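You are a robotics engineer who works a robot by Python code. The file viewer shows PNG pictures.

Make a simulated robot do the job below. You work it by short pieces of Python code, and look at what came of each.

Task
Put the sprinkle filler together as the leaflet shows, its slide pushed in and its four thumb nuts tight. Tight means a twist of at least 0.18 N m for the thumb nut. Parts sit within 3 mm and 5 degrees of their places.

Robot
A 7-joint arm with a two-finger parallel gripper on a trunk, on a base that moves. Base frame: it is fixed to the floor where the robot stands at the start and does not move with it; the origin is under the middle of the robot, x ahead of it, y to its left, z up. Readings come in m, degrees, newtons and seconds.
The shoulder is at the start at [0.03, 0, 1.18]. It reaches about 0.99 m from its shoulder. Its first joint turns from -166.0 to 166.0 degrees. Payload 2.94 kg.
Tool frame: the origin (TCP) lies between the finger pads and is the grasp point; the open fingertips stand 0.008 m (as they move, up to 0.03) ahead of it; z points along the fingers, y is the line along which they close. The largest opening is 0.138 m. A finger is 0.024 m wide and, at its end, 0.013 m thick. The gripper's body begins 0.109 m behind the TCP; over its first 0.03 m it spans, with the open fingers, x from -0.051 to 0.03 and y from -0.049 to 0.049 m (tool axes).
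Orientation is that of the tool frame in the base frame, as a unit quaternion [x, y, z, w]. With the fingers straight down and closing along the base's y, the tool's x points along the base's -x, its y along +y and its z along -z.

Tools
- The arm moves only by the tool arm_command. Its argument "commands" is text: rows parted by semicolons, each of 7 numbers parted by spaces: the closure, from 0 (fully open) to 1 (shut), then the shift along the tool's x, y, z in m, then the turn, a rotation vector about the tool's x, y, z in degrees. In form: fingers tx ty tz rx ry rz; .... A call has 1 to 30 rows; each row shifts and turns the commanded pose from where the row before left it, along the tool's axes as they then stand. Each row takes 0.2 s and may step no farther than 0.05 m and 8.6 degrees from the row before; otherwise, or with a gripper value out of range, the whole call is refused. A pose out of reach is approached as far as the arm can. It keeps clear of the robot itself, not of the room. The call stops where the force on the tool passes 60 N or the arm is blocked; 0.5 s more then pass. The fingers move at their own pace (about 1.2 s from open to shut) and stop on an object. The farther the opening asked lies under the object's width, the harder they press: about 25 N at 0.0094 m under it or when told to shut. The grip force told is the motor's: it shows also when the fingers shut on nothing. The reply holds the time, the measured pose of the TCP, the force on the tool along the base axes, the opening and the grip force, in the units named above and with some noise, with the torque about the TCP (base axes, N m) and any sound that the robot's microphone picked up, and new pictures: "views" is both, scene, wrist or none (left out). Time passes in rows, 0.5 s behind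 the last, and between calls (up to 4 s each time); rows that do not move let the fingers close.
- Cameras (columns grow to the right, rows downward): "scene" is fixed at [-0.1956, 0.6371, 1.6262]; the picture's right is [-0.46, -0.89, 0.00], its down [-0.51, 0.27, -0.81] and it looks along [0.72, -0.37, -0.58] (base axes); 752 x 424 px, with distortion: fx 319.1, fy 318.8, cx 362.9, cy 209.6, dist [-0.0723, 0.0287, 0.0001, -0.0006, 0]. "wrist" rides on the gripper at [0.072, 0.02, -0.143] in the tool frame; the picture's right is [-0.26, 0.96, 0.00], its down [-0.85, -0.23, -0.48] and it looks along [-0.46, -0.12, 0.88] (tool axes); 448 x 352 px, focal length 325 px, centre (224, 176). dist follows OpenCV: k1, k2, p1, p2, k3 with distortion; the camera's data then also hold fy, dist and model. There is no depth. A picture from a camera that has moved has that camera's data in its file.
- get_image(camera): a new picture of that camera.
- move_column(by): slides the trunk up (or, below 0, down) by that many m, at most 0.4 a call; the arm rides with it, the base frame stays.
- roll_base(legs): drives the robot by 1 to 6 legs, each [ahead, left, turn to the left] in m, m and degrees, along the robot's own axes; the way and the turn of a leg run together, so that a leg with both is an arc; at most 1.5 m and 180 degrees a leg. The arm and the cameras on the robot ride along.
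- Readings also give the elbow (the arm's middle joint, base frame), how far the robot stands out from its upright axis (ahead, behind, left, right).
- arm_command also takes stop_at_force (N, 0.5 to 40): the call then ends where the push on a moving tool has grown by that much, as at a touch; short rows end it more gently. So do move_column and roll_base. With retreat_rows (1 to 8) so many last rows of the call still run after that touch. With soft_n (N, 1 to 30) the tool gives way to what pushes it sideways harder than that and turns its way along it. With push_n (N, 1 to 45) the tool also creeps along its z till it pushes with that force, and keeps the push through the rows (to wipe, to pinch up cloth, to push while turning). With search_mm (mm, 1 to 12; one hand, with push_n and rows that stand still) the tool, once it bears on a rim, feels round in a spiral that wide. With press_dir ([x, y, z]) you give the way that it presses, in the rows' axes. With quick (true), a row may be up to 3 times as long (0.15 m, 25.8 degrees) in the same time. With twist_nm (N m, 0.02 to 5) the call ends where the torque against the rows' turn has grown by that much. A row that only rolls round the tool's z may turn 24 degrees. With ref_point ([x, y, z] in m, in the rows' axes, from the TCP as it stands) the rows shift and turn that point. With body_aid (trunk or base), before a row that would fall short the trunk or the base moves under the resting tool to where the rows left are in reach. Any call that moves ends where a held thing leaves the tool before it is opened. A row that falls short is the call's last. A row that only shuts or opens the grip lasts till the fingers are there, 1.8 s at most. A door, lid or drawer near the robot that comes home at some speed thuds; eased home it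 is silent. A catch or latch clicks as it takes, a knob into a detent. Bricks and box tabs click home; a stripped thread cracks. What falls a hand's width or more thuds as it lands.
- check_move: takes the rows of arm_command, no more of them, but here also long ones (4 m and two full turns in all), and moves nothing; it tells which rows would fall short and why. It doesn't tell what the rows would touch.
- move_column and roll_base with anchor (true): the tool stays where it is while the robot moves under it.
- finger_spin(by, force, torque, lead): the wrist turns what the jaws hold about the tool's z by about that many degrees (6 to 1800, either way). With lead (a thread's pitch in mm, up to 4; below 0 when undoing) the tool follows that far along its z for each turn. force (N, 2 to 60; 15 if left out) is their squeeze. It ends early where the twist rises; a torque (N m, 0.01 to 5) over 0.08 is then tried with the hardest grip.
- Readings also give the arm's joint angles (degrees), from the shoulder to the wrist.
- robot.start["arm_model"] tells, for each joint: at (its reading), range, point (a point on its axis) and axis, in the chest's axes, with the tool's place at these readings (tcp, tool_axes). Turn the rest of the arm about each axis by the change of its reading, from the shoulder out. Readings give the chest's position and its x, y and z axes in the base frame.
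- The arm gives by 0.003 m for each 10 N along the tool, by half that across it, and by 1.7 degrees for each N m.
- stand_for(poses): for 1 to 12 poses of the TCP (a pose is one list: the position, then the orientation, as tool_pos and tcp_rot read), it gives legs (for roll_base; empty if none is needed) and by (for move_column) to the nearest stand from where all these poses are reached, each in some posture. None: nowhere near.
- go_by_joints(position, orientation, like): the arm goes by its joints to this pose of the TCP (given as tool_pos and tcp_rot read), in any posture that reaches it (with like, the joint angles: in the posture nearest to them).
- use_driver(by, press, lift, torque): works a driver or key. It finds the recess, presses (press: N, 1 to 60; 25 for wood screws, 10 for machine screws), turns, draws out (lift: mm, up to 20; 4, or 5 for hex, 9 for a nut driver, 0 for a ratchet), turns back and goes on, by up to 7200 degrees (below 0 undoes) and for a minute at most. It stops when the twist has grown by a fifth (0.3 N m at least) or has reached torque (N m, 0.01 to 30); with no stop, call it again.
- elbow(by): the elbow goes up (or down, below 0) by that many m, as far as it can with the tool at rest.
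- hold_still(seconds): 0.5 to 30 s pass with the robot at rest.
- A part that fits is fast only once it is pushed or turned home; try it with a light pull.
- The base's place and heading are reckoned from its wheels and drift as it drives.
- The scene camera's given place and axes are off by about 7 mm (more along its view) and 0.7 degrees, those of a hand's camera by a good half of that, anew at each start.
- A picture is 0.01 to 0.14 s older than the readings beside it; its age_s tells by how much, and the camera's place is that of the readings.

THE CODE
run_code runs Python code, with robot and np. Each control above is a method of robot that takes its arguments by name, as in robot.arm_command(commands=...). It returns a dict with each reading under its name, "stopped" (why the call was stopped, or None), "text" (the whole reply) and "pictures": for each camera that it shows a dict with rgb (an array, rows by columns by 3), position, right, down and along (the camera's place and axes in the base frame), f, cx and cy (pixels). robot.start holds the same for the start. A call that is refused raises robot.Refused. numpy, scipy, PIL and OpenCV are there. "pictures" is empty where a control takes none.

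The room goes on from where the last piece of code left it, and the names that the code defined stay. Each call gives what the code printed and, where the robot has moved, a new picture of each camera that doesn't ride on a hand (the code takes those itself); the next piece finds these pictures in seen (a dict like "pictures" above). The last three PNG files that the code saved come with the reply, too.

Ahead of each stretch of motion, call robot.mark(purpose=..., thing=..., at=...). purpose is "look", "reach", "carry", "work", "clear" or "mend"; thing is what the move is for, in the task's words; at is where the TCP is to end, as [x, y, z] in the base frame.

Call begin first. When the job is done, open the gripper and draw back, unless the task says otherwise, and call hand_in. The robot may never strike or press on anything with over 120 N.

Request:
begin()

```text
The code runs in /workdir/runs/start0.
clock: 0.0
tool_pos: [0.404, -0.0931, 1.1065]
tcp_rot: [0.0, 1.0, -0.001, 0.0]
ft_force: [-0.9, 0.1, 0.0]
wrist_torque: [0.0, 0.0, 0.02]
opening: 0.138
gripper_force: 0.0
joint angles: [-2.5, 5.9, -17.3, 116.1, 2.0, 58.3, -15.8]
elbow: [0.0989, -0.0072, 1.5326]
trunk travel left (down, up): [-0.4, 0.054]
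robot x, y, heading: [-0.0005, -0.0015, -0.1]
stands out: [0.455, 0.283, 0.283, 0.283]
chest position: [0.0002, -0.0006, 1.1799]
chest axes: [[1.0, 0.0, 0.0], [0.0, 1.0, 0.0], [0.0, 0.0, 1.0]]
at 0 s; pictures: scene
```

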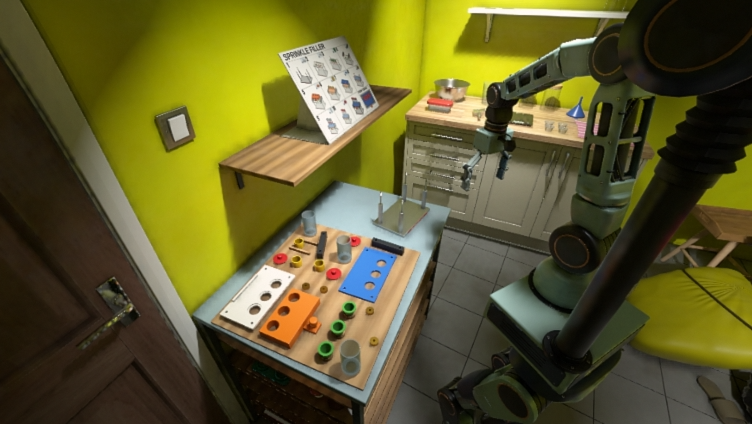

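```python
import cv2, json
from PIL import Image
print(robot.start.keys())
print(robot.start['arm_model'])
s=robot.get_image(camera='scene'); print(s.keys())
p=s['pictures']['scene']; print({k:v for k,v in p.items() if k!='rgb'})
w=robot.get_image(camera='wrist')['pictures']['wrist']; print({k:v for k,v in w.items() if k!='rgb'})
Image.fromarray(w['rgb']).resize((896,704),Image.LANCZOS).save('w.png')
im=p['rgb']
Image.fromarray(im[160:410,180:470]).resize((290*4,250*4),Image.LANCZOS).save('a.png')
Image.fromarray(im[25:155,265:395]).resize((130*8,130*8),Image.LANCZOS).save('b.png')
```

```text
dict_keys(['stopped', 'text', 'clock', 'tool_pos', 'tcp_rot', 'ft_force', 'wrist_torque', 'opening', 'gripper_force', 'joint angles', 'elbow', 'trunk travel left (down, up)', 'robot x, y, heading', 'stands out', 'chest position', 'chest axes', 'pictures', 'arm_model'])
{'at': [-2.49, 5.89, -17.29, 116.09, 2.0, 58.28, -15.75], 'range': [[-164.0, 164.0], [-84.0, 118.0], [-147.0, 147.0], [2.0, 147.0], [-164.0, 164.0], [-115.0, 115.0], [-172.0, 172.0]], 'point': [[0.03, 0.0, -0.14], [0.03, 0.0, 0.0], [0.0411, 0.0005, 0.1074], [0.0998, -0.0071, 0.3547], [0.2091, -0.0368, 0.325], [0.404, -0.0919, 0.1999], [0.404, -0.092, 0.1299]], 'axis': [[0.0, 0.0, -1.0], [-0.0434, 0.9991, 0.0], [0.1025, 0.0044, 0.9947], [0.2539, 0.9668, -0.0305], [0.8187, -0.2316, -0.5255], [0.2717, 0.9624, -0.0008], [0.0001, -0.0009, -1.0]], 'slides': [False, False, False, False, False, False, False], 'tcp': [0.404, -0.0922, -0.0721], 'tool_axes': [[-1.0, 0.0002, -0.0001], [0.0002, 1.0, -0.0009], [0.0001, -0.0009, -1.0]]}
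dict_keys(['stopped', 'text', 'taken', 'pictures'])
{'position': array([-0.1956,  0.6371,  1.6262]), 'right': array([-0.4588, -0.8885,  0.    ]), 'down': array([-0.5149,  0.2659, -0.8149]), 'along': array([ 0.7241, -0.3739, -0.5795]), 'f': 319.1, 'cx': 362.9, 'cy': 209.6, 'fy': 318.8, 'dist': array([-0.0723,  0.0287,  0.0001, -0.0006,  0.    ]), 'model': 'radial', 'age_s': 0.058}
{'position': array([ 0.3318, -0.0729,  1.2505]), 'right': array([ 0.2632,  0.9647, -0.0012]), 'down': array([ 0.8487, -0.2309,  0.476 ]), 'along': array([ 0.4589, -0.1263, -0.8795]), 'f': 324.6, 'cx': 224.0, 'cy': 176.0, 'age_s': 0.043}
at 0 s; pictures: w.png, a.png, b.png
```

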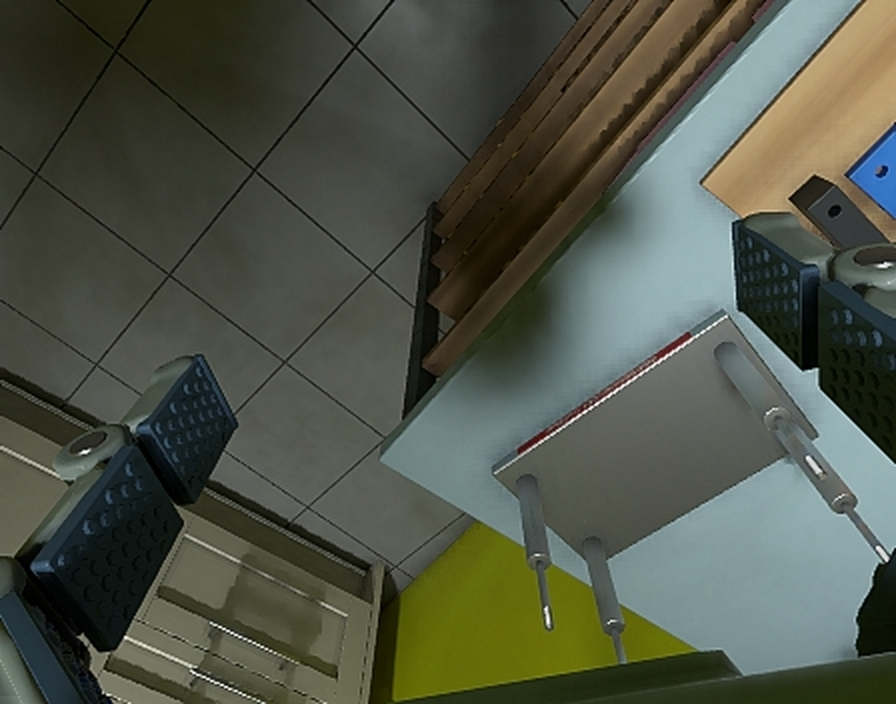

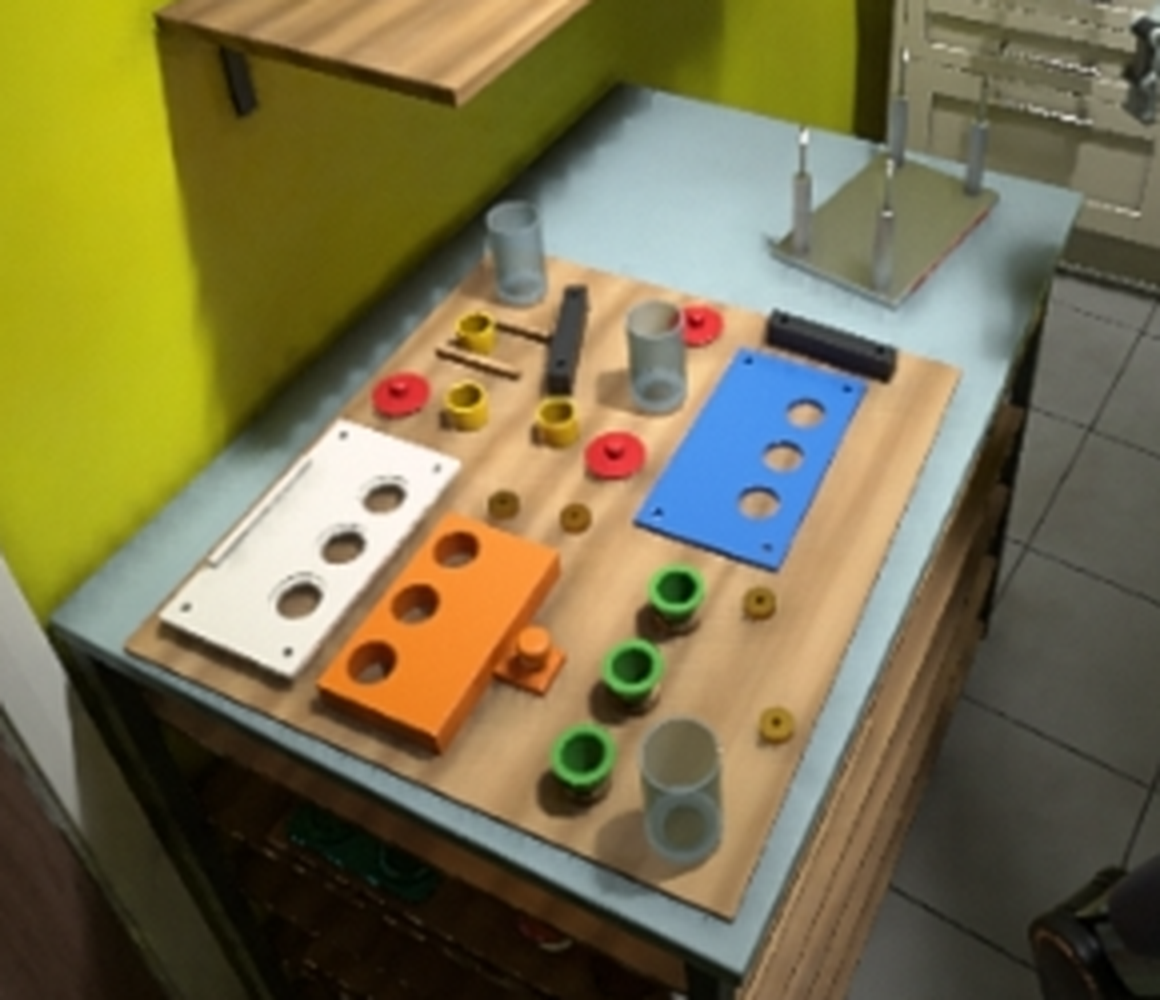

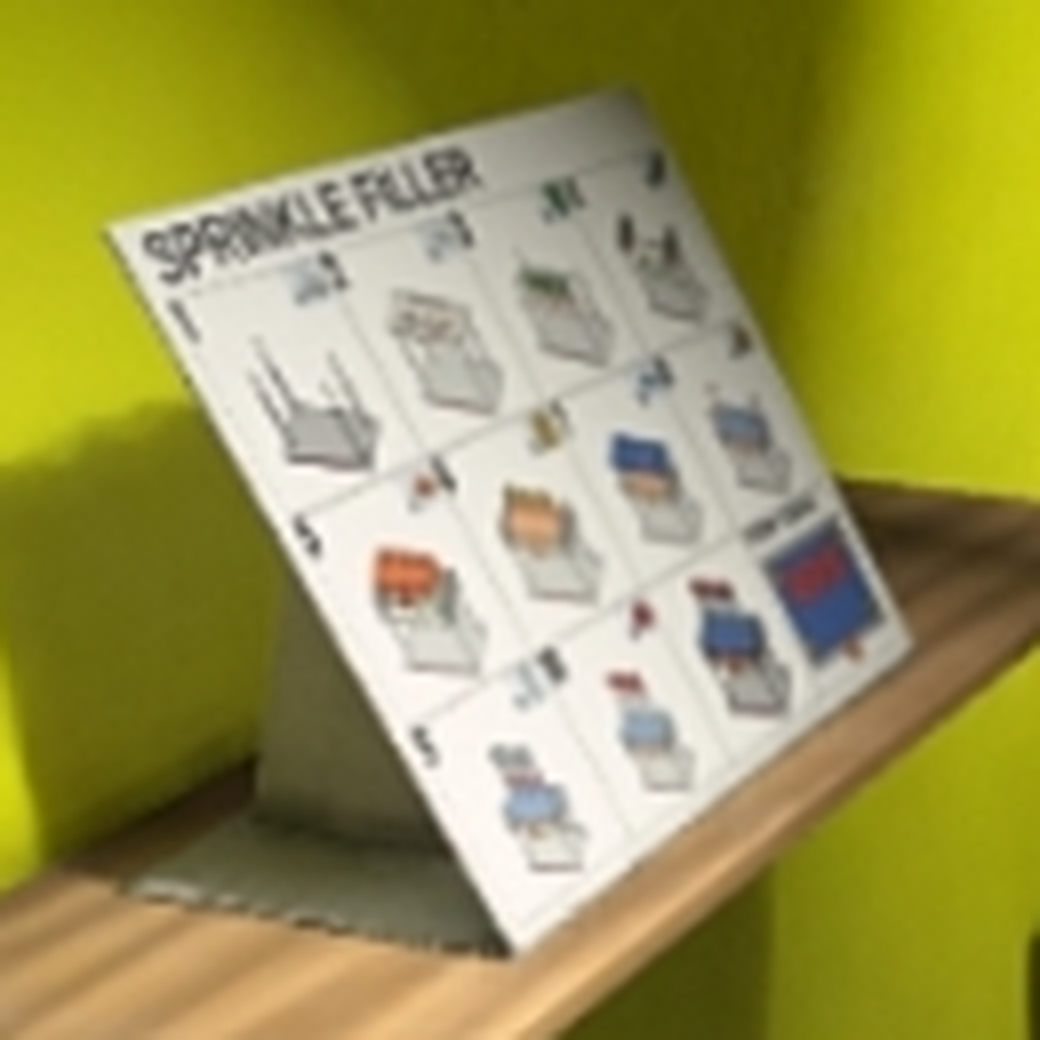

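```python
from scipy.spatial.transform import Rotation as Rot
np.set_printoptions(precision=4,suppress=True,linewidth=150)
def ray(p,u,v):
    if 'dist' in p:
        K=np.array([[p['f'],0,p['cx']],[0,p.get('fy',p['f']),p['cy']],[0,0,1]])
        x,y=cv2.undistortPoints(np.array([[[u,v]]],float),K,np.array(p['dist']))[0,0]
    else:
        x,y=(u-p['cx'])/p['f'],(v-p['cy'])/p['f']
    d=np.array(p['right'])*x+np.array(p['down'])*y+np.array(p['along'])
    return np.array(p['position']),d/np.linalg.norm(d)
def onz(p,u,v,z):
    o,d=ray(p,u,v); return o+d*(z-o[2])/d[2]
def tri(*obs):
    A=np.zeros((3,3));b=np.zeros(3);rs=[]
    for p,u,v in obs:
        o,d=ray(p,u,v);M=np.eye(3)-np.outer(d,d);A+=M;b+=M@o;rs.append((o,M))
    X=np.linalg.solve(A,b)
    return X,[round(float(np.linalg.norm(M@(X-o))),4) for o,M in rs]
def proj(p,X):
    X=np.atleast_2d(X)-p['position']
    c=np.stack([X@p['right'],X@p['down'],X@p['along']],1)
    x=c[:,0]/c[:,2];y=c[:,1]/c[:,2]
    if 'dist' in p:
        k1,k2,p1,p2,k3=p['dist'];r2=x*x+y*y;f=1+k1*r2+k2*r2*r2
        x,y=x*f+2*p1*x*y+p2*(r2+2*x*x),y*f+p1*(r2+2*y*y)+2*p2*x*y
    return np.stack([p['cx']+p['f']*x,p['cy']+p.get('fy',p['f'])*y],1)
S0=p;W0=w
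A=lambda u,v:(S0,u/4+180-.375,v/4+160-.375)
B=lambda u,v:(W0,u/2-.25,v/2-.25)
print('table corner',tri(A(1082,197),B(380,458)))
print('board corner',tri(A(962,372),B(701,183)))
print('base c',tri(A(897,299),B(726,314)))
print('base c',tri(A(997,193),B(495,471)))
print('post top',tri(A(889,160),B(886,560)))
print('post top',tri(A(983,80),B(548,628)))
```

```text
table corner (array([ 0.626 , -0.2107,  0.8349]), [0.0006, 0.0006])
board corner (array([0.4738, 0.0574, 0.8225]), [0.0029, 0.0029])
base c (array([0.5697, 0.0638, 0.8376]), [0.0009, 0.0009])
base c (array([ 0.6596, -0.1233,  0.8441]), [0.0028, 0.0028])
post top (array([0.6073, 0.0703, 1.0028]), [0.0208, 0.0208])
post top (array([ 0.6847, -0.104 ,  0.9751]), [0.0023, 0.0023])
at 0 s; pictures: none, as the robot has not moved
```

```python
zt=0.828
for n,(u,v,h) in dict(tc1=(1082,197,0),tc2=(620,85,0),tc3=(48,625,0),tc4=(742,975,0),b1=(962,372,0),b2=(735,915,0),b3=(125,650,0),b4=(505,245,0),
  base1=(897,299,.01),base2=(997,193,.01),base3=(775,245,.01),base4=(880,152,.01),
  wh1=(340,420,.006),wh2=(461,460,.006),wh3=(290,675,.006),wh4=(160,615,.006),
  bl1=(738,347,.004),bl2=(868,380,.004),bl3=(778,567,.004),bl4=(637,520,.004),
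  or1=(447,514,.025),or2=(560,551,.025),or3=(438,735,.025),or4=(318,686,.025),
  g1=(676,590,.035),g2=(633,667,.035),g3=(584,755,.035),tube1=(682,830,0),tube2=(658,390,0),tube3=(519,285,0),
  n1=(503,503,.01),n2=(575,516,.01),n3=(760,601,.01),n4=(776,723,.01),y1=(476,324,.025),y2=(466,398,.025),y3=(557,413,.025),
  r1=(400,395,.004),r2=(616,456,.004),r3=(697,326,.004),k1=(575,290,.025),k2=(560,378,.025),k3=(775,317,.025),k4=(890,355,.025)).items():
    print(n,onz(*A(u,v),zt+h))
L=lambda u,v:(S0,u/8+265-.44,v/8+25-.44)
for z in (1.15,1.2,1.25,1.3):
    print(z,onz(*L(515,955),z),onz(*L(915,640),z),'shelf',onz(S0,294,182,z),onz(S0,219,163,z),onz(S0,411,90,z))
```

```text
tc1 [ 0.6323 -0.218   0.828 ]
tc2 [1.0841 0.1338 0.828 ]
tc3 [0.5491 0.8284 0.828 ]
tc4 [0.0983 0.4792 0.828 ]
b1 [0.4659 0.0611 0.828 ]
b2 [0.1314 0.4668 0.828 ]
b3 [0.5004 0.7784 0.828 ]
b4 [0.8383 0.3677 0.828 ]
base1 [0.5706 0.064  0.838 ]
base2 [ 0.6702 -0.13    0.838 ]
base3 [0.6995 0.127  0.838 ]
base4 [ 0.7962 -0.0613  0.838 ]
wh1 [0.6577 0.5802 0.834 ]
wh2 [0.5649 0.5004 0.834 ]
wh3 [0.4206 0.6732 0.834 ]
wh4 [0.5157 0.75   0.834 ]
bl1 [0.586  0.2284 0.832 ]
bl2 [0.4932 0.1452 0.832 ]
bl3 [0.3486 0.3173 0.832 ]
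bl4 [0.4407 0.3946 0.832 ]
or1 [0.4967 0.5309 0.853 ]
or2 [0.4227 0.4652 0.853 ]
or3 [0.3153 0.5936 0.853 ]
or4 [0.3884 0.6567 0.853 ]
g1 [0.3431 0.4055 0.863 ]
g2 [0.2982 0.4592 0.863 ]
g3 [0.2523 0.514  0.863 ]
tube1 [0.1951 0.4722 0.828 ]
tube2 [0.5719 0.3163 0.828 ]
tube3 [0.7698 0.3768 0.828 ]
n1 [0.5008 0.4852 0.838 ]
n2 [0.462  0.4386 0.838 ]
n3 [0.3231 0.3467 0.838 ]
n4 [0.2293 0.3847 0.838 ]
y1 [0.7037 0.4395 0.853 ]
y2 [0.6143 0.4777 0.853 ]
y3 [0.5616 0.4143 0.853 ]
r1 [0.6666 0.5247 0.832 ]
r2 [0.512  0.3823 0.832 ]
r3 [0.6299 0.2492 0.832 ]
k1 [0.708  0.3399 0.853 ]
k2 [0.6008 0.3964 0.853 ]
k3 [0.5863 0.1897 0.853 ]
k4 [0.4933 0.1234 0.853 ]
1.15 [0.8235 0.2502 1.15  ] [ 1.1487 -0.145   1.15  ] shelf [0.6172 0.4457 1.15  ] [0.8536 0.63   1.15  ] [ 1.3016 -0.4387  1.15  ]
1.2 [0.7165 0.2908 1.2   ] [ 1.0075 -0.0629  1.2   ] shelf [0.5319 0.4658 1.2   ] [0.7434 0.6307 1.2   ] [ 1.1444 -0.3257  1.2   ]
1.25 [0.6095 0.3314 1.25  ] [0.8664 0.0192 1.25  ] shelf [0.4465 0.4859 1.25  ] [0.6333 0.6315 1.25  ] [ 0.9872 -0.2128  1.25  ]
1.3 [0.5025 0.372  1.3   ] [0.7252 0.1013 1.3   ] shelf [0.3612 0.506  1.3   ] [0.5231 0.6322 1.3   ] [ 0.83   -0.0998  1.3   ]
at 0 s; pictures: none, as the robot has not moved
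```

```python
from scipy.optimize import least_squares
from scipy.spatial.transform import Slerp
th=np.radians(37.4); Nn=np.array([np.cos(th),np.sin(th),0]); Tt=np.array([-np.sin(th),np.cos(th),0]); Z=np.array([0,0,1.])
def NT(X): return np.array([X@Nn,X@Tt,X[2]])
def W(n,t,z): return n*Nn+t*Tt+z*Z
uv=np.array([L(*c)[1:] for c in [(103,225),(633,87),(915,640),(515,955)]])
def leaf(x):
    c=np.array([x[0],x[1],1.212]);a=x[2];r=np.array([np.sin(a),-np.cos(a),0]);n=np.array([np.cos(a),np.sin(a),0]);up=Z*np.cos(x[3])+n*np.sin(x[3])
    return np.array([c-r*x[4]/2+up*x[5],c+r*x[4]/2+up*x[5],c+r*x[4]/2,c-r*x[4]/2])
f=least_squares(lambda x:(proj(S0,leaf(x))-uv).ravel(),[.84,.12,th,.4,.45,.35]);print(f.x,np.degrees(f.x[2:4]),f.fun);LF=leaf(f.x);print(LF,[NT(x) for x in LF])
ST=dict(robot.start)
R0=Rot.from_quat(ST['tcp_rot']).as_matrix()
camR=R0.T@np.stack([W0['right'],W0['down'],W0['along']],1); camP=R0.T@(W0['position']-np.array(ST['tool_pos'])); print(camR,camP)
def pose(): return np.array(ST['tool_pos'],float),Rot.from_quat(ST['tcp_rot'])
def upd(r):
    for k,v in r.items():
        if k not in('pictures',): ST[k]=v
    return r
def Rdown(yaw,tilt=0,tdir=None):
    R=Rot.from_euler('z',yaw,degrees=True)*Rot.from_quat([0,1,0,0])
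    if tilt:
        d=Nn if tdir is None else np.array([np.cos(np.radians(tdir)),np.sin(np.radians(tdir)),0])
        R=Rot.from_rotvec(np.cross(d,Z)*np.radians(tilt))*R   # fingers lean toward d
    return R
def torows(P,Rs,G,p0,r0):
    rows=[]
    for p_,r_,g in zip(P,Rs,G):
        t=r0.inv().apply(p_-p0);w=np.degrees((r0.inv()*r_).as_rotvec())
        rows.append('%.4f %.5f %.5f %.5f %.3f %.3f %.3f'%(g,*t,*w));p0,r0=p_,r_
    return rows
print(Rdown(0,20,0).apply([0,0,1]))
cen=LF.mean(0); nrm=np.cross(LF[1]-LF[0],LF[3]-LF[0]); nrm/=np.linalg.norm(nrm); print(cen,nrm)
```

```text
[0.8318 0.1292 0.6891 0.5356 0.4412 0.3018] [39.4826 30.6863] [-0.2176  0.1171  0.2686 -0.1254 -0.2636  0.1698  0.2195 -0.1555]
[[ 0.8104  0.3974  1.4716]
 [ 1.091   0.0569  1.4716]
 [ 0.9721 -0.041   1.212 ]
 [ 0.6916  0.2995  1.212 ]] [array([ 0.8852, -0.1765,  1.4716]), array([ 0.9012, -0.6174,  1.4716]), array([ 0.7473, -0.623 ,  1.212 ]), array([ 0.7313, -0.1821,  1.212 ])]
[[-0.2632 -0.8487 -0.4589]
 [ 0.9647 -0.2319 -0.1245]
 [-0.0007 -0.4755  0.8798]] [ 0.0722  0.0199 -0.144 ]
[ 0.342   0.     -0.9397]
[0.8913 0.1782 1.3418] [ 0.6637  0.5468 -0.5103]
at 0 s; pictures: none, as the robot has not moved
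```

```python
from scipy.interpolate import CubicSpline, PchipInterpolator
CL=[0.0]
def plan(wps,v=0.04,w=7.0,ease=True,g0=None):
    """wps: list of (pos,Rot,closure or None). Smooth path through them, cut in rows."""
    p0,r0=pose(); g=CL[0] if g0 is None else g0
    Ps=[p0];Rs=[r0];Gs=[g]
    for q in wps:
        Ps.append(np.array(q[0],float));Rs.append(q[1] if q[1] is not None else Rs[-1]);Gs.append(q[2] if len(q)>2 and q[2] is not None else Gs[-1])
    d=[max(np.linalg.norm(Ps[i+1]-Ps[i])/v,np.degrees((Rs[i].inv()*Rs[i+1]).magnitude())/w,1e-3) for i in range(len(wps))]
    s=np.r_[0,np.cumsum(d)]
    fp=PchipInterpolator(s,np.array(Ps)) if len(wps)>1 else (lambda x:Ps[0]+np.outer(x/s[-1],Ps[1]-Ps[0]))
    fr=Slerp(s,Rot.concatenate(Rs))
    ss=np.linspace(0,s[-1],600);PP=fp(ss);RR=fr(ss)
    dl=np.maximum(np.linalg.norm(np.diff(PP,axis=0),axis=1)/v,np.degrees((RR[:-1].inv()*RR[1:]).magnitude())/w)+1e-9
    c=np.r_[0,np.cumsum(dl)];tot=c[-1]
    if ease and tot>2.5:
        n=int(np.ceil(tot+1.0));wt=np.ones(n);wt[0]=.55;wt[-1]=.45
    else:
        n=max(1,int(np.ceil(tot-1e-6)));wt=np.ones(n)
    u=np.clip(np.interp(np.cumsum(wt)/wt.sum()*tot,c,ss),0,s[-1]);u[-1]=s[-1]
    P=fp(u);R=fr(u);G=np.interp(u,s,Gs)
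    return torows(P,[R[i] for i in range(n)],G,p0,r0),Gs[-1]
def brief(r):
    p_,r_=pose();print('pos',p_,'NT',NT(p_),'F',r['ft_force'],'M',r['wrist_torque'],'open',r['opening'],'gf',r['gripper_force'],'J',r['joint angles'],'stopped',r['stopped'],'t',r['clock'])
    for l in r['text'].split('\n'):
        if not any(l.startswith(k) for k in ('clock','tool_pos','tcp_rot','ft_force','wrist_torque','opening','gripper_force','joint angles','elbow','trunk travel','robot x','stands out','chest')): print('  >',l)
def go(wps,v=0.04,w=7.0,check=False,extra=0,**kw):
    rows,g=plan(wps,v,w)
    rows+=['%.4f 0 0 0 0 0 0'%g]*extra
    if check:
        print(len(rows),robot.check_move(commands=';'.join(rows[:30]))['text']);return
    for i in range(0,len(rows),30):
        r=upd(robot.arm_command(commands=';'.join(rows[i:i+30]),**kw))
        if r['stopped']:break
    CL[0]=g;brief(r);return r
PICS={}
def snap(name,scale=2,save=True,n=1):
    q=robot.get_image(camera='wrist')['pictures']['wrist']
    if n>1:
        acc=[q['rgb'].astype(float)]+[robot.get_image(camera='wrist')['pictures']['wrist']['rgb'].astype(float) for i in range(n-1)]
        q['rgb']=np.clip(np.mean(acc,0)+.5,0,255).astype(np.uint8)
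    q['tcp']=np.array(ST['tool_pos']);q['quat']=np.array(ST['tcp_rot']);q['open']=ST['opening'];PICS[name]=q
    if save: Image.fromarray(q['rgb']).resize((448*scale,352*scale),Image.LANCZOS).save(name+'.png')
    return q
lr=(LF[1]-LF[0]);lr/=np.linalg.norm(lr);lu=(LF[0]-LF[3]);lu/=np.linalg.norm(lu)
Rl=Rot.from_matrix(np.stack([-lr,lu,nrm],1)@camR.T)
def lookpose(dx,dy,dist): return cen+lr*dx+lu*dy-nrm*dist-Rl.apply(camP)
P1=lookpose(0.08,0.01,0.29);print(P1,NT(P1),Rl.as_matrix())
go([(P1,Rl,0)],check=True)
```

```text
[0.8605 0.0488 1.4133] [ 0.7132 -0.4839  1.4133] [[-0.4715 -0.7874  0.3971]
 [-0.7294  0.6013  0.3262]
 [-0.4956 -0.1358 -0.8579]]
16 would fall short: row 11, 12, 13, 14, 15, 16 (row 11: the arm is stretched; short by 0.016 m and 2.0 degrees; no clear posture reaches the last pose from here; it does with the base 0.3 m ahead and 0.0 to the left; with body_aid the robot looks for a place from which the rows are in reach)
at 0 s; pictures: scene
```

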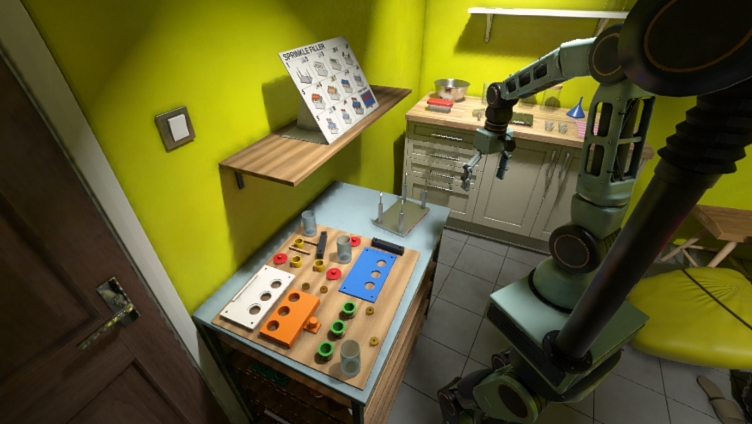

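```python
def avgscene(n=8):
    qs=[robot.get_image(camera='scene')['pictures']['scene'] for i in range(n)]
    q=qs[0];q['rgb']=np.clip(np.mean([x['rgb'].astype(float) for x in qs],0)+.5,0,255).astype(np.uint8);return q
S0=avgscene(10)
im=(255*(S0['rgb'][220:424,340:680]/255.)**0.55).astype(np.uint8)
Image.fromarray(im).resize((340*4,204*4),Image.LANCZOS).save('a.png')
Image.fromarray(S0['rgb'][195:395,205:425]).resize((220*6,200*6),Image.LANCZOS).save('b.png')
def lookat(target,yaw,pitch,dist):
    a=np.radians(yaw);b=np.radians(pitch)
    al=np.array([np.cos(a)*np.cos(b),np.sin(a)*np.cos(b),-np.sin(b)]);ri=np.array([-np.sin(a),np.cos(a),0]);dn=np.cross(al,ri)
    R=Rot.from_matrix(np.stack([ri,dn,al],1)@camR.T)
    return target-al*dist-R.apply(camP),R
for yaw,pit in((30,18),(28,14),(25,12)):
    P1,R1=lookat(cen+lr*0.05+lu*0.01,yaw,pit,0.30);print(P1,NT(P1))
    go([(P1,R1,0)],check=True)
q=Rdown(37.4+90).as_quat()
print(robot.stand_for(poses=[[*W(0.809,0.169,0.845),*q]]))
print(robot.stand_for(poses=[[*W(0.809,0.169,0.845),*q],[*W(0.543,-0.415,1.0),*q]]))
```

```text
[0.8131 0.0767 1.3905] [ 0.6925 -0.4329  1.3905]
15 would fall short: row 14, 15 (row 14: the arm is stretched; short by 0.029 m and 3.0 degrees; no clear posture reaches the last pose from here; it does with the base 0.1 m ahead and 0.0 to the left; it does with the tool turned by [19.0, -22.0, 5.0] degrees about the base axes; with body_aid the robot looks for a place from which the rows are in reach)
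[0.8086 0.0796 1.3812] [ 0.6907 -0.4279  1.3812]
14 every row is in reach
[0.8046 0.0854 1.3765] [ 0.6911 -0.4208  1.3765]
14 every row is in reach
{'stopped': None, 'text': 'legs: [[0.0, 0.825, 0.0]]\nby: 0.0', 'legs': [[0.0, 0.825, 0.0]], 'by': 0.0, 'pictures': {}}
{'stopped': None, 'text': 'legs: None\nby: None', 'legs': None, 'by': None, 'pictures': {}}
at 0 s; pictures: scene, a.png, b.png
```

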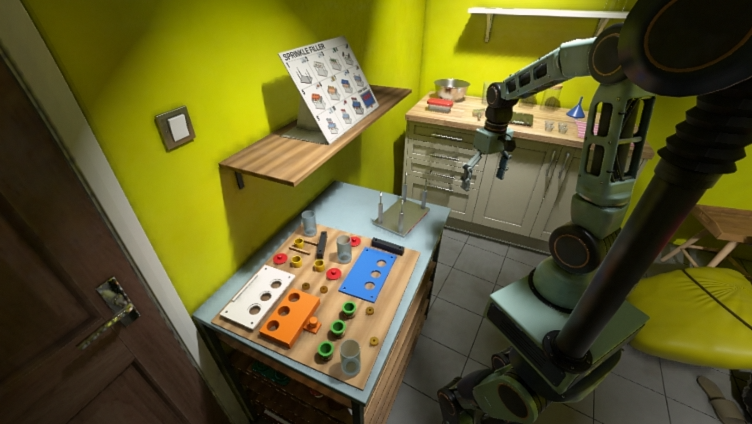

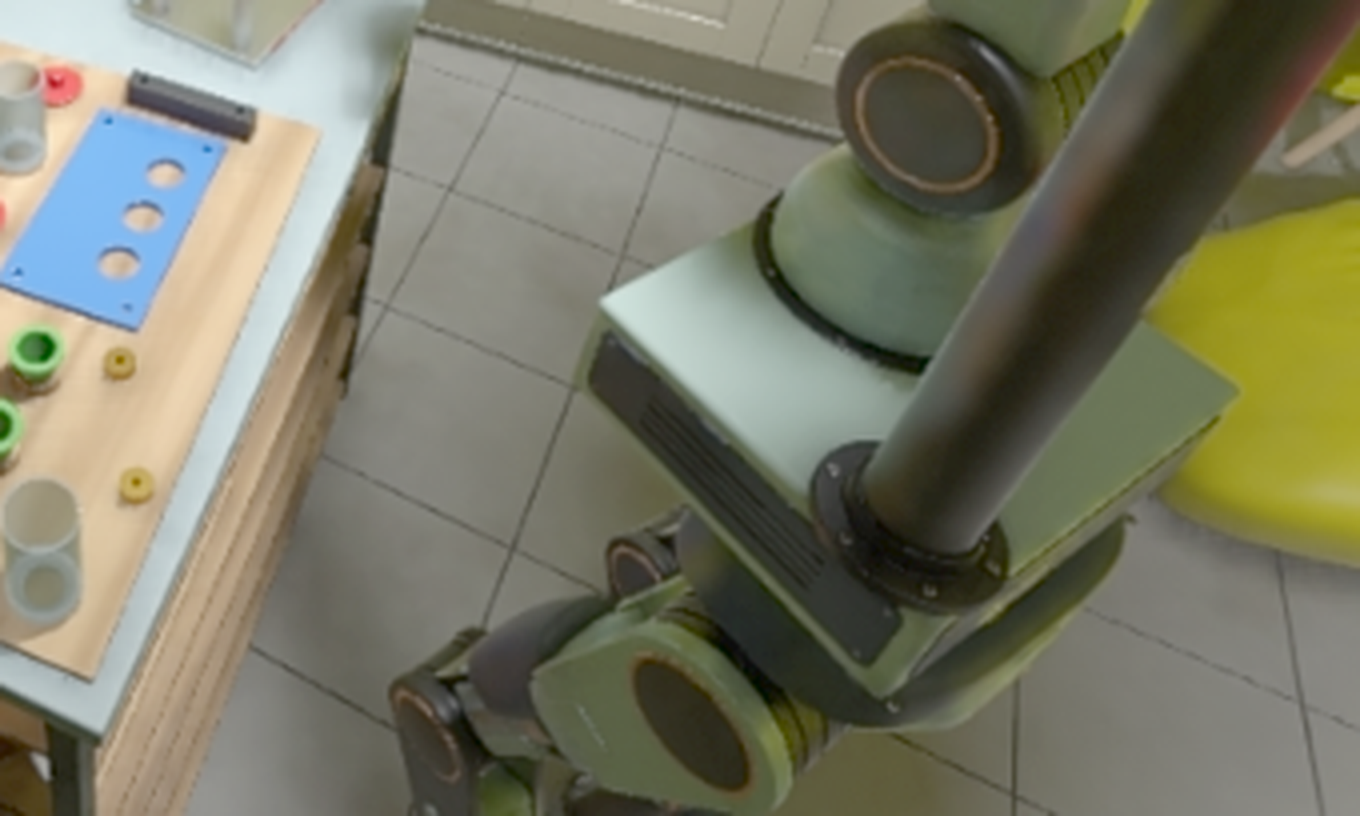

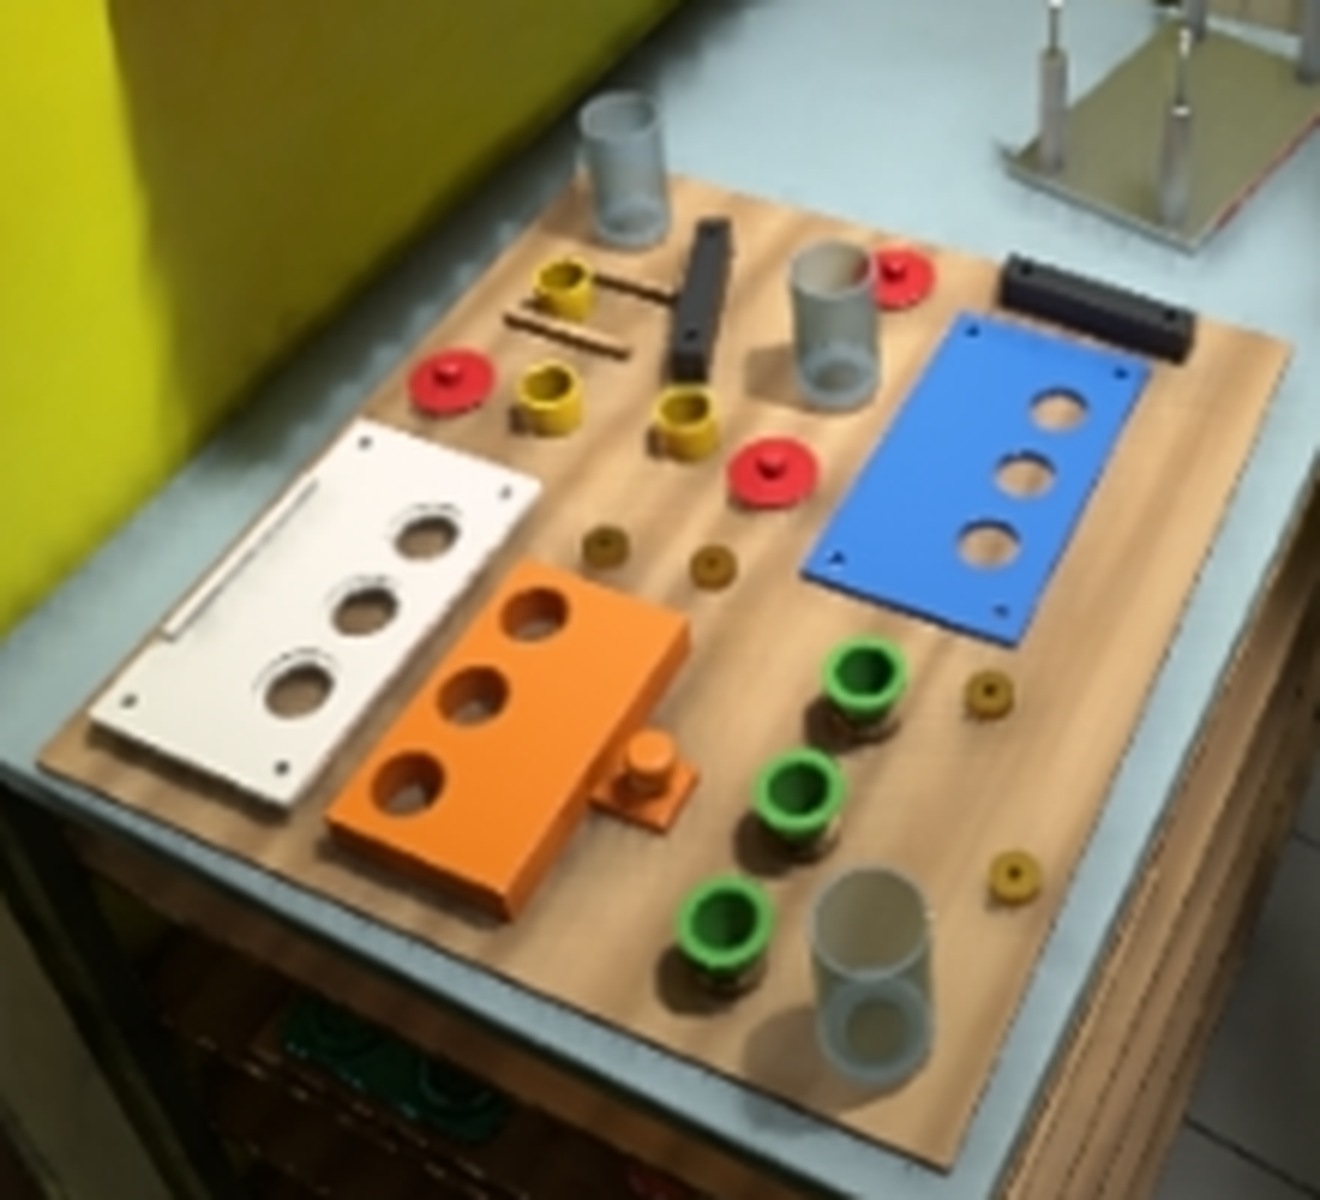

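```python
P1,R1=lookat(cen+lr*0.05+lu*0.01,28,14,0.30)
robot.mark(purpose='look',thing='leaflet',at=P1.tolist())
go([(P1,R1,0)])
q=snap('leaf1',save=False,n=6)
Image.fromarray(q['rgb'][::-1,::-1]).resize((448*3,352*3),Image.LANCZOS).save('a.png')
```

```text
pos [0.8074 0.0805 1.3815] NT [ 0.6903 -0.4264  1.3815] F [0.0, -1.0, 0.5] M [-0.03, -0.03, -0.02] open 0.138 gf 0.0 J [1.5, 52.0, 1.8, 10.6, 20.4, 74.7, -41.9] stopped None t 3.4
  > joints allow a turn about the tool's z of: [140.0, -130.0]
at 3 s; pictures: scene, a.png
```

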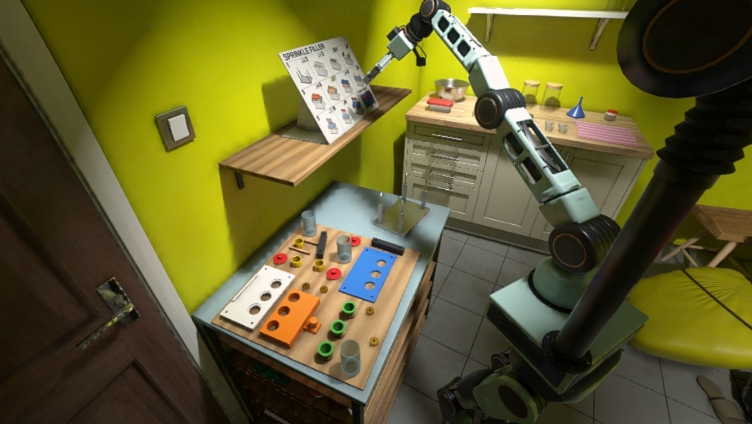

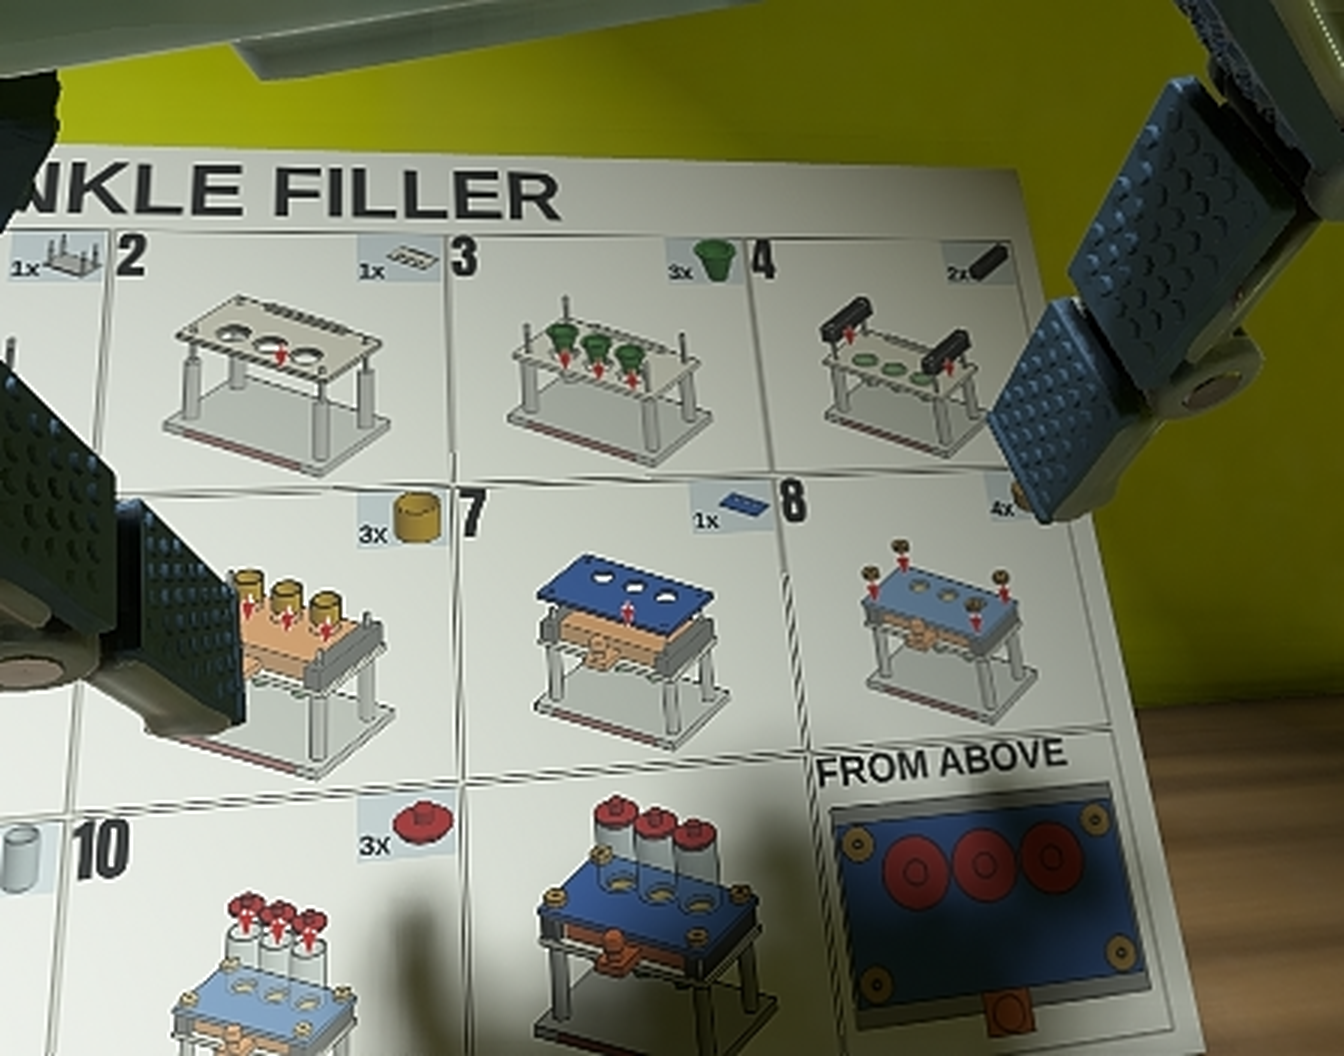

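```python
im=q['rgb'][::-1,::-1]
def crop(im,x0,y0,x1,y1,s,name,gam=1):
    c=im[y0:y1,x0:x1]
    if gam!=1:c=(255*(c/255.)**gam).astype(np.uint8)
    Image.fromarray(np.ascontiguousarray(c)).resize(((x1-x0)*s,(y1-y0)*s),Image.BICUBIC).save(name)
crop(im,35,72,345,165,5,'a.png')
crop(im,60,155,360,265,5,'b.png')
crop(im,160,250,400,352,6,'c.png',0.6)
```

```text
at 3 s; pictures: a.png, b.png, c.png
```

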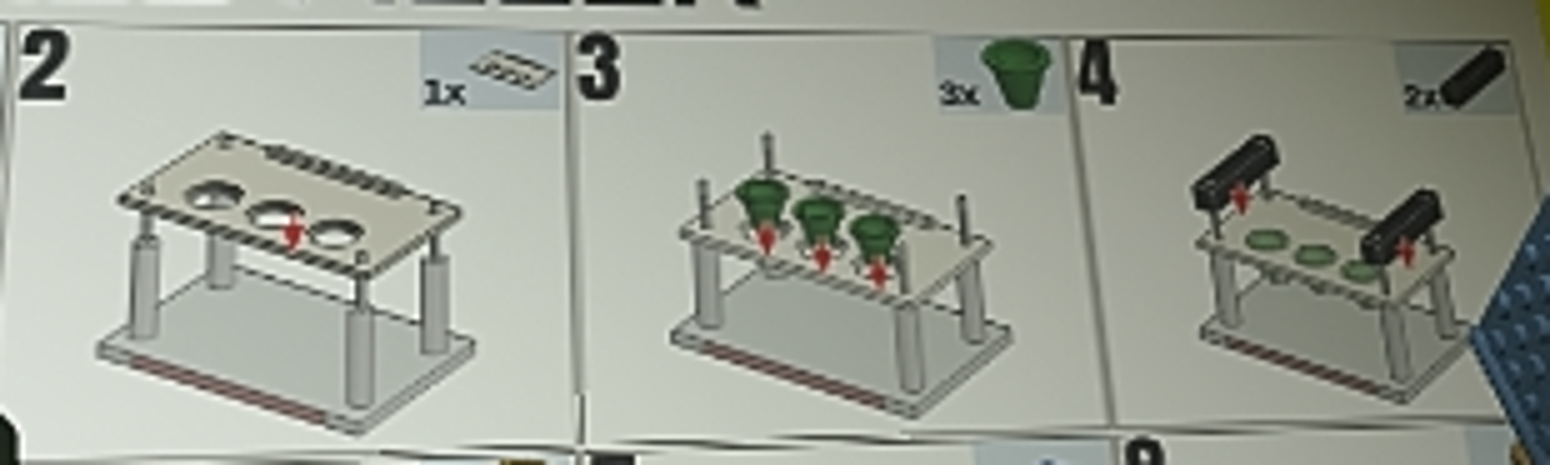

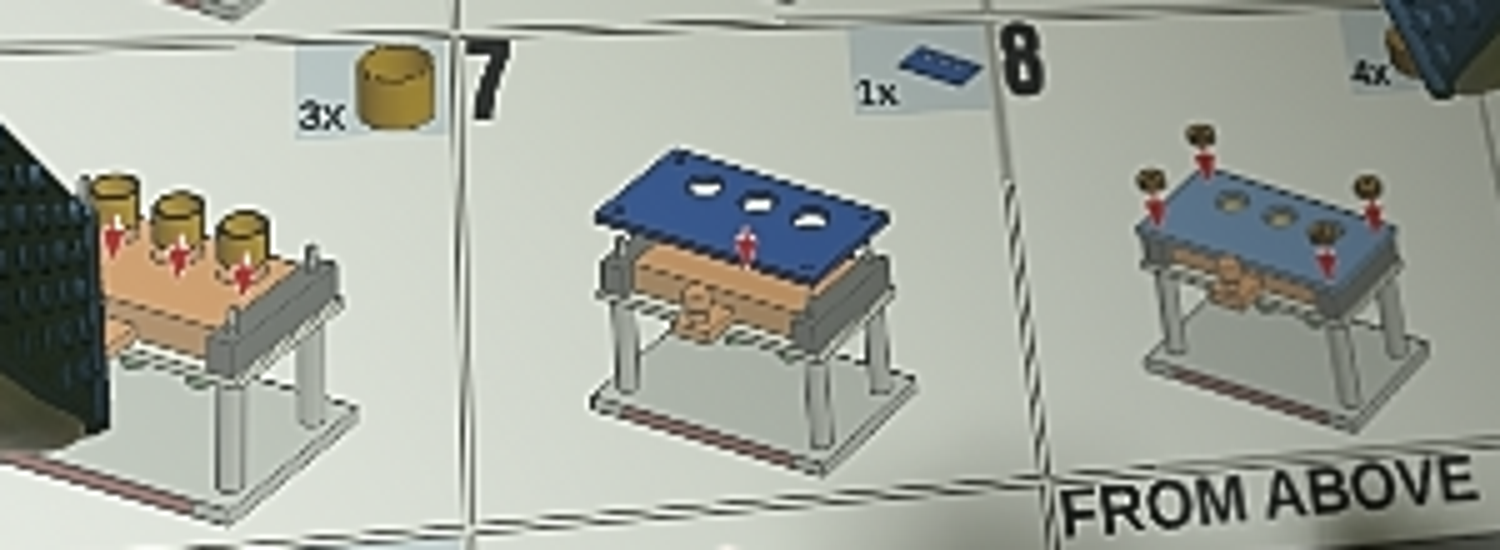

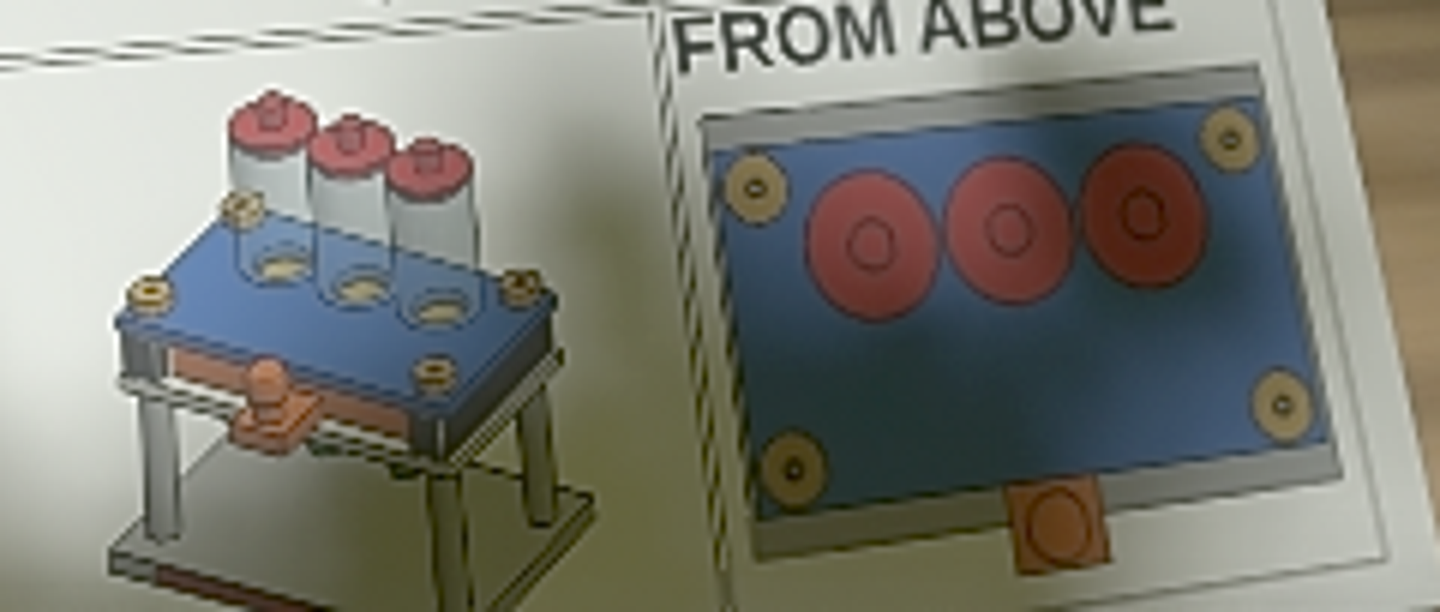

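```python
print(ST['stands out'],ST['chest position'],ST['trunk travel left (down, up)'])
def sf(ps):
    r=robot.stand_for(poses=[[*map(float,p),*map(float,R.as_quat())] for p,R in ps])
    return r['legs'],r['by'],(NT(np.array([*r['legs'][-1][:2],0])) if r['legs'] else None)
for n in (0.68,0.70,0.72,0.74,0.76,0.78,0.80):
    print(n,sf([(W(n,-0.1,0.845),Rdown(37.4))]), sf([(W(n,0.17,0.845),Rdown(37.4))]))
for tl in (5,10,15,20,25,30):
    print(tl,sf([(W(0.809,0.169,0.845),Rdown(37.4,tl))]))
```

```text
[0.868, 0.283, 0.283, 0.283] [-0.0005, 0.0008, 1.1781] [-0.4, 0.054]
0.68 ([[0.075, 0.0, 0.0]], 0.0, array([ 0.0596, -0.0456,  0.    ])) ([[0.0, 0.15, 0.0]], 0.0, array([0.0911, 0.1192, 0.    ]))
0.7 ([[0.15, -0.075, 0.0]], 0.0, array([ 0.0736, -0.1507,  0.    ])) ([[0.0, 0.15, 0.0]], 0.0, array([0.0911, 0.1192, 0.    ]))
0.72 ([[0.15, -0.075, 0.0]], 0.0, array([ 0.0736, -0.1507,  0.    ])) ([[0.0, 0.15, 0.0]], 0.0, array([0.0911, 0.1192, 0.    ]))
0.74 ([[0.15, -0.075, 0.0]], 0.0, array([ 0.0736, -0.1507,  0.    ])) ([[0.0, 0.15, 0.0]], 0.0, array([0.0911, 0.1192, 0.    ]))
0.76 ([[0.15, -0.075, 0.0]], 0.0, array([ 0.0736, -0.1507,  0.    ])) ([[-0.075, 0.75, 0.0]], 0.0, array([0.396 , 0.6414, 0.    ]))
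0.78 (None, None, None) ([[0.0, 0.825, 0.0]], 0.0, array([0.5011, 0.6554, 0.    ]))
0.8 (None, None, None) ([[0.0, 0.825, 0.0]], 0.0, array([0.5011, 0.6554, 0.    ]))
5 ([[0.0, 0.825, 0.0]], 0.0, array([0.5011, 0.6554, 0.    ]))
10 ([[-0.075, 0.75, 0.0]], 0.0, array([0.396 , 0.6414, 0.    ]))
15 ([[0.0, 0.15, 0.0]], 0.0, array([0.0911, 0.1192, 0.    ]))
20 ([[0.0, 0.15, 0.0]], 0.0, array([0.0911, 0.1192, 0.    ]))
25 ([[0.0, 0.15, 0.0]], -0.1, array([0.0911, 0.1192, 0.    ]))
30 ([[0.0, 0.15, 0.0]], 0.0, array([0.0911, 0.1192, 0.    ]))
at 3 s; pictures: scene
```

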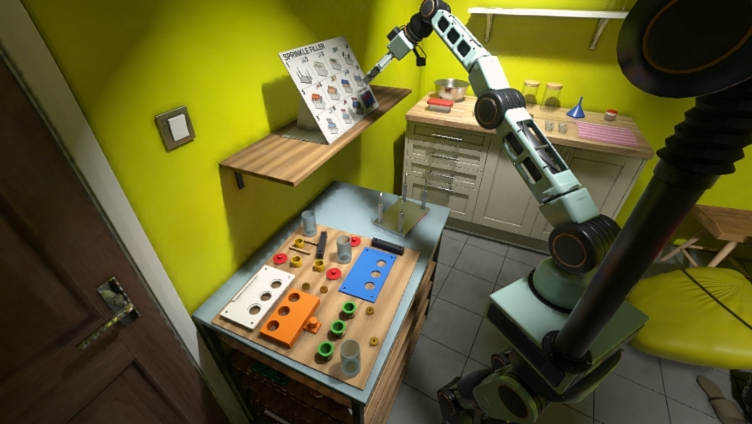

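```python
PA=W(0.47,-0.41,1.06);RA=Rdown(30)
robot.mark(purpose='look',thing='base with posts',at=PA.tolist())
Pm,Rm=lookat(cen-lr*0.04-lu*0.05,33,19,0.42);print(NT(Pm))
go([(Pm,Rm,0)])
q=snap('leaf2',save=False,n=4)
Image.fromarray(q['rgb'][::-1,::-1]).resize((448*3,352*3),Image.LANCZOS).save('a.png')
go([(W(0.50,-0.39,1.24),Rdown(32,20),0),(PA,RA,0)])
q=snap('A',3,n=4)
```

```text
[ 0.5455 -0.3423  1.3802]
pos [0.642  0.0609 1.3809] NT [ 0.547  -0.3416  1.3809] F [0.6, 0.0, 0.0] M [0.03, -0.02, -0.02] open 0.138 gf 0.0 J [3.0, 12.6, -2.4, 73.4, 29.0, 61.1, -60.0] stopped None t 5.1
  > joints allow a turn about the tool's z of: [240.0, -120.0]
pos [ 0.6225 -0.0426  1.0618] NT [ 0.4686 -0.4119  1.0618] F [1.2, -0.2, 0.5] M [0.01, 0.02, -0.02] open 0.138 gf 0.1 J [-2.2, 40.4, -10.4, 72.0, 7.2, 68.6, -38.5] stopped None t 7.4
  > joints allow a turn about the tool's z of: [230.0, -160.0]
at 7 s; pictures: scene, a.png, A.png
```

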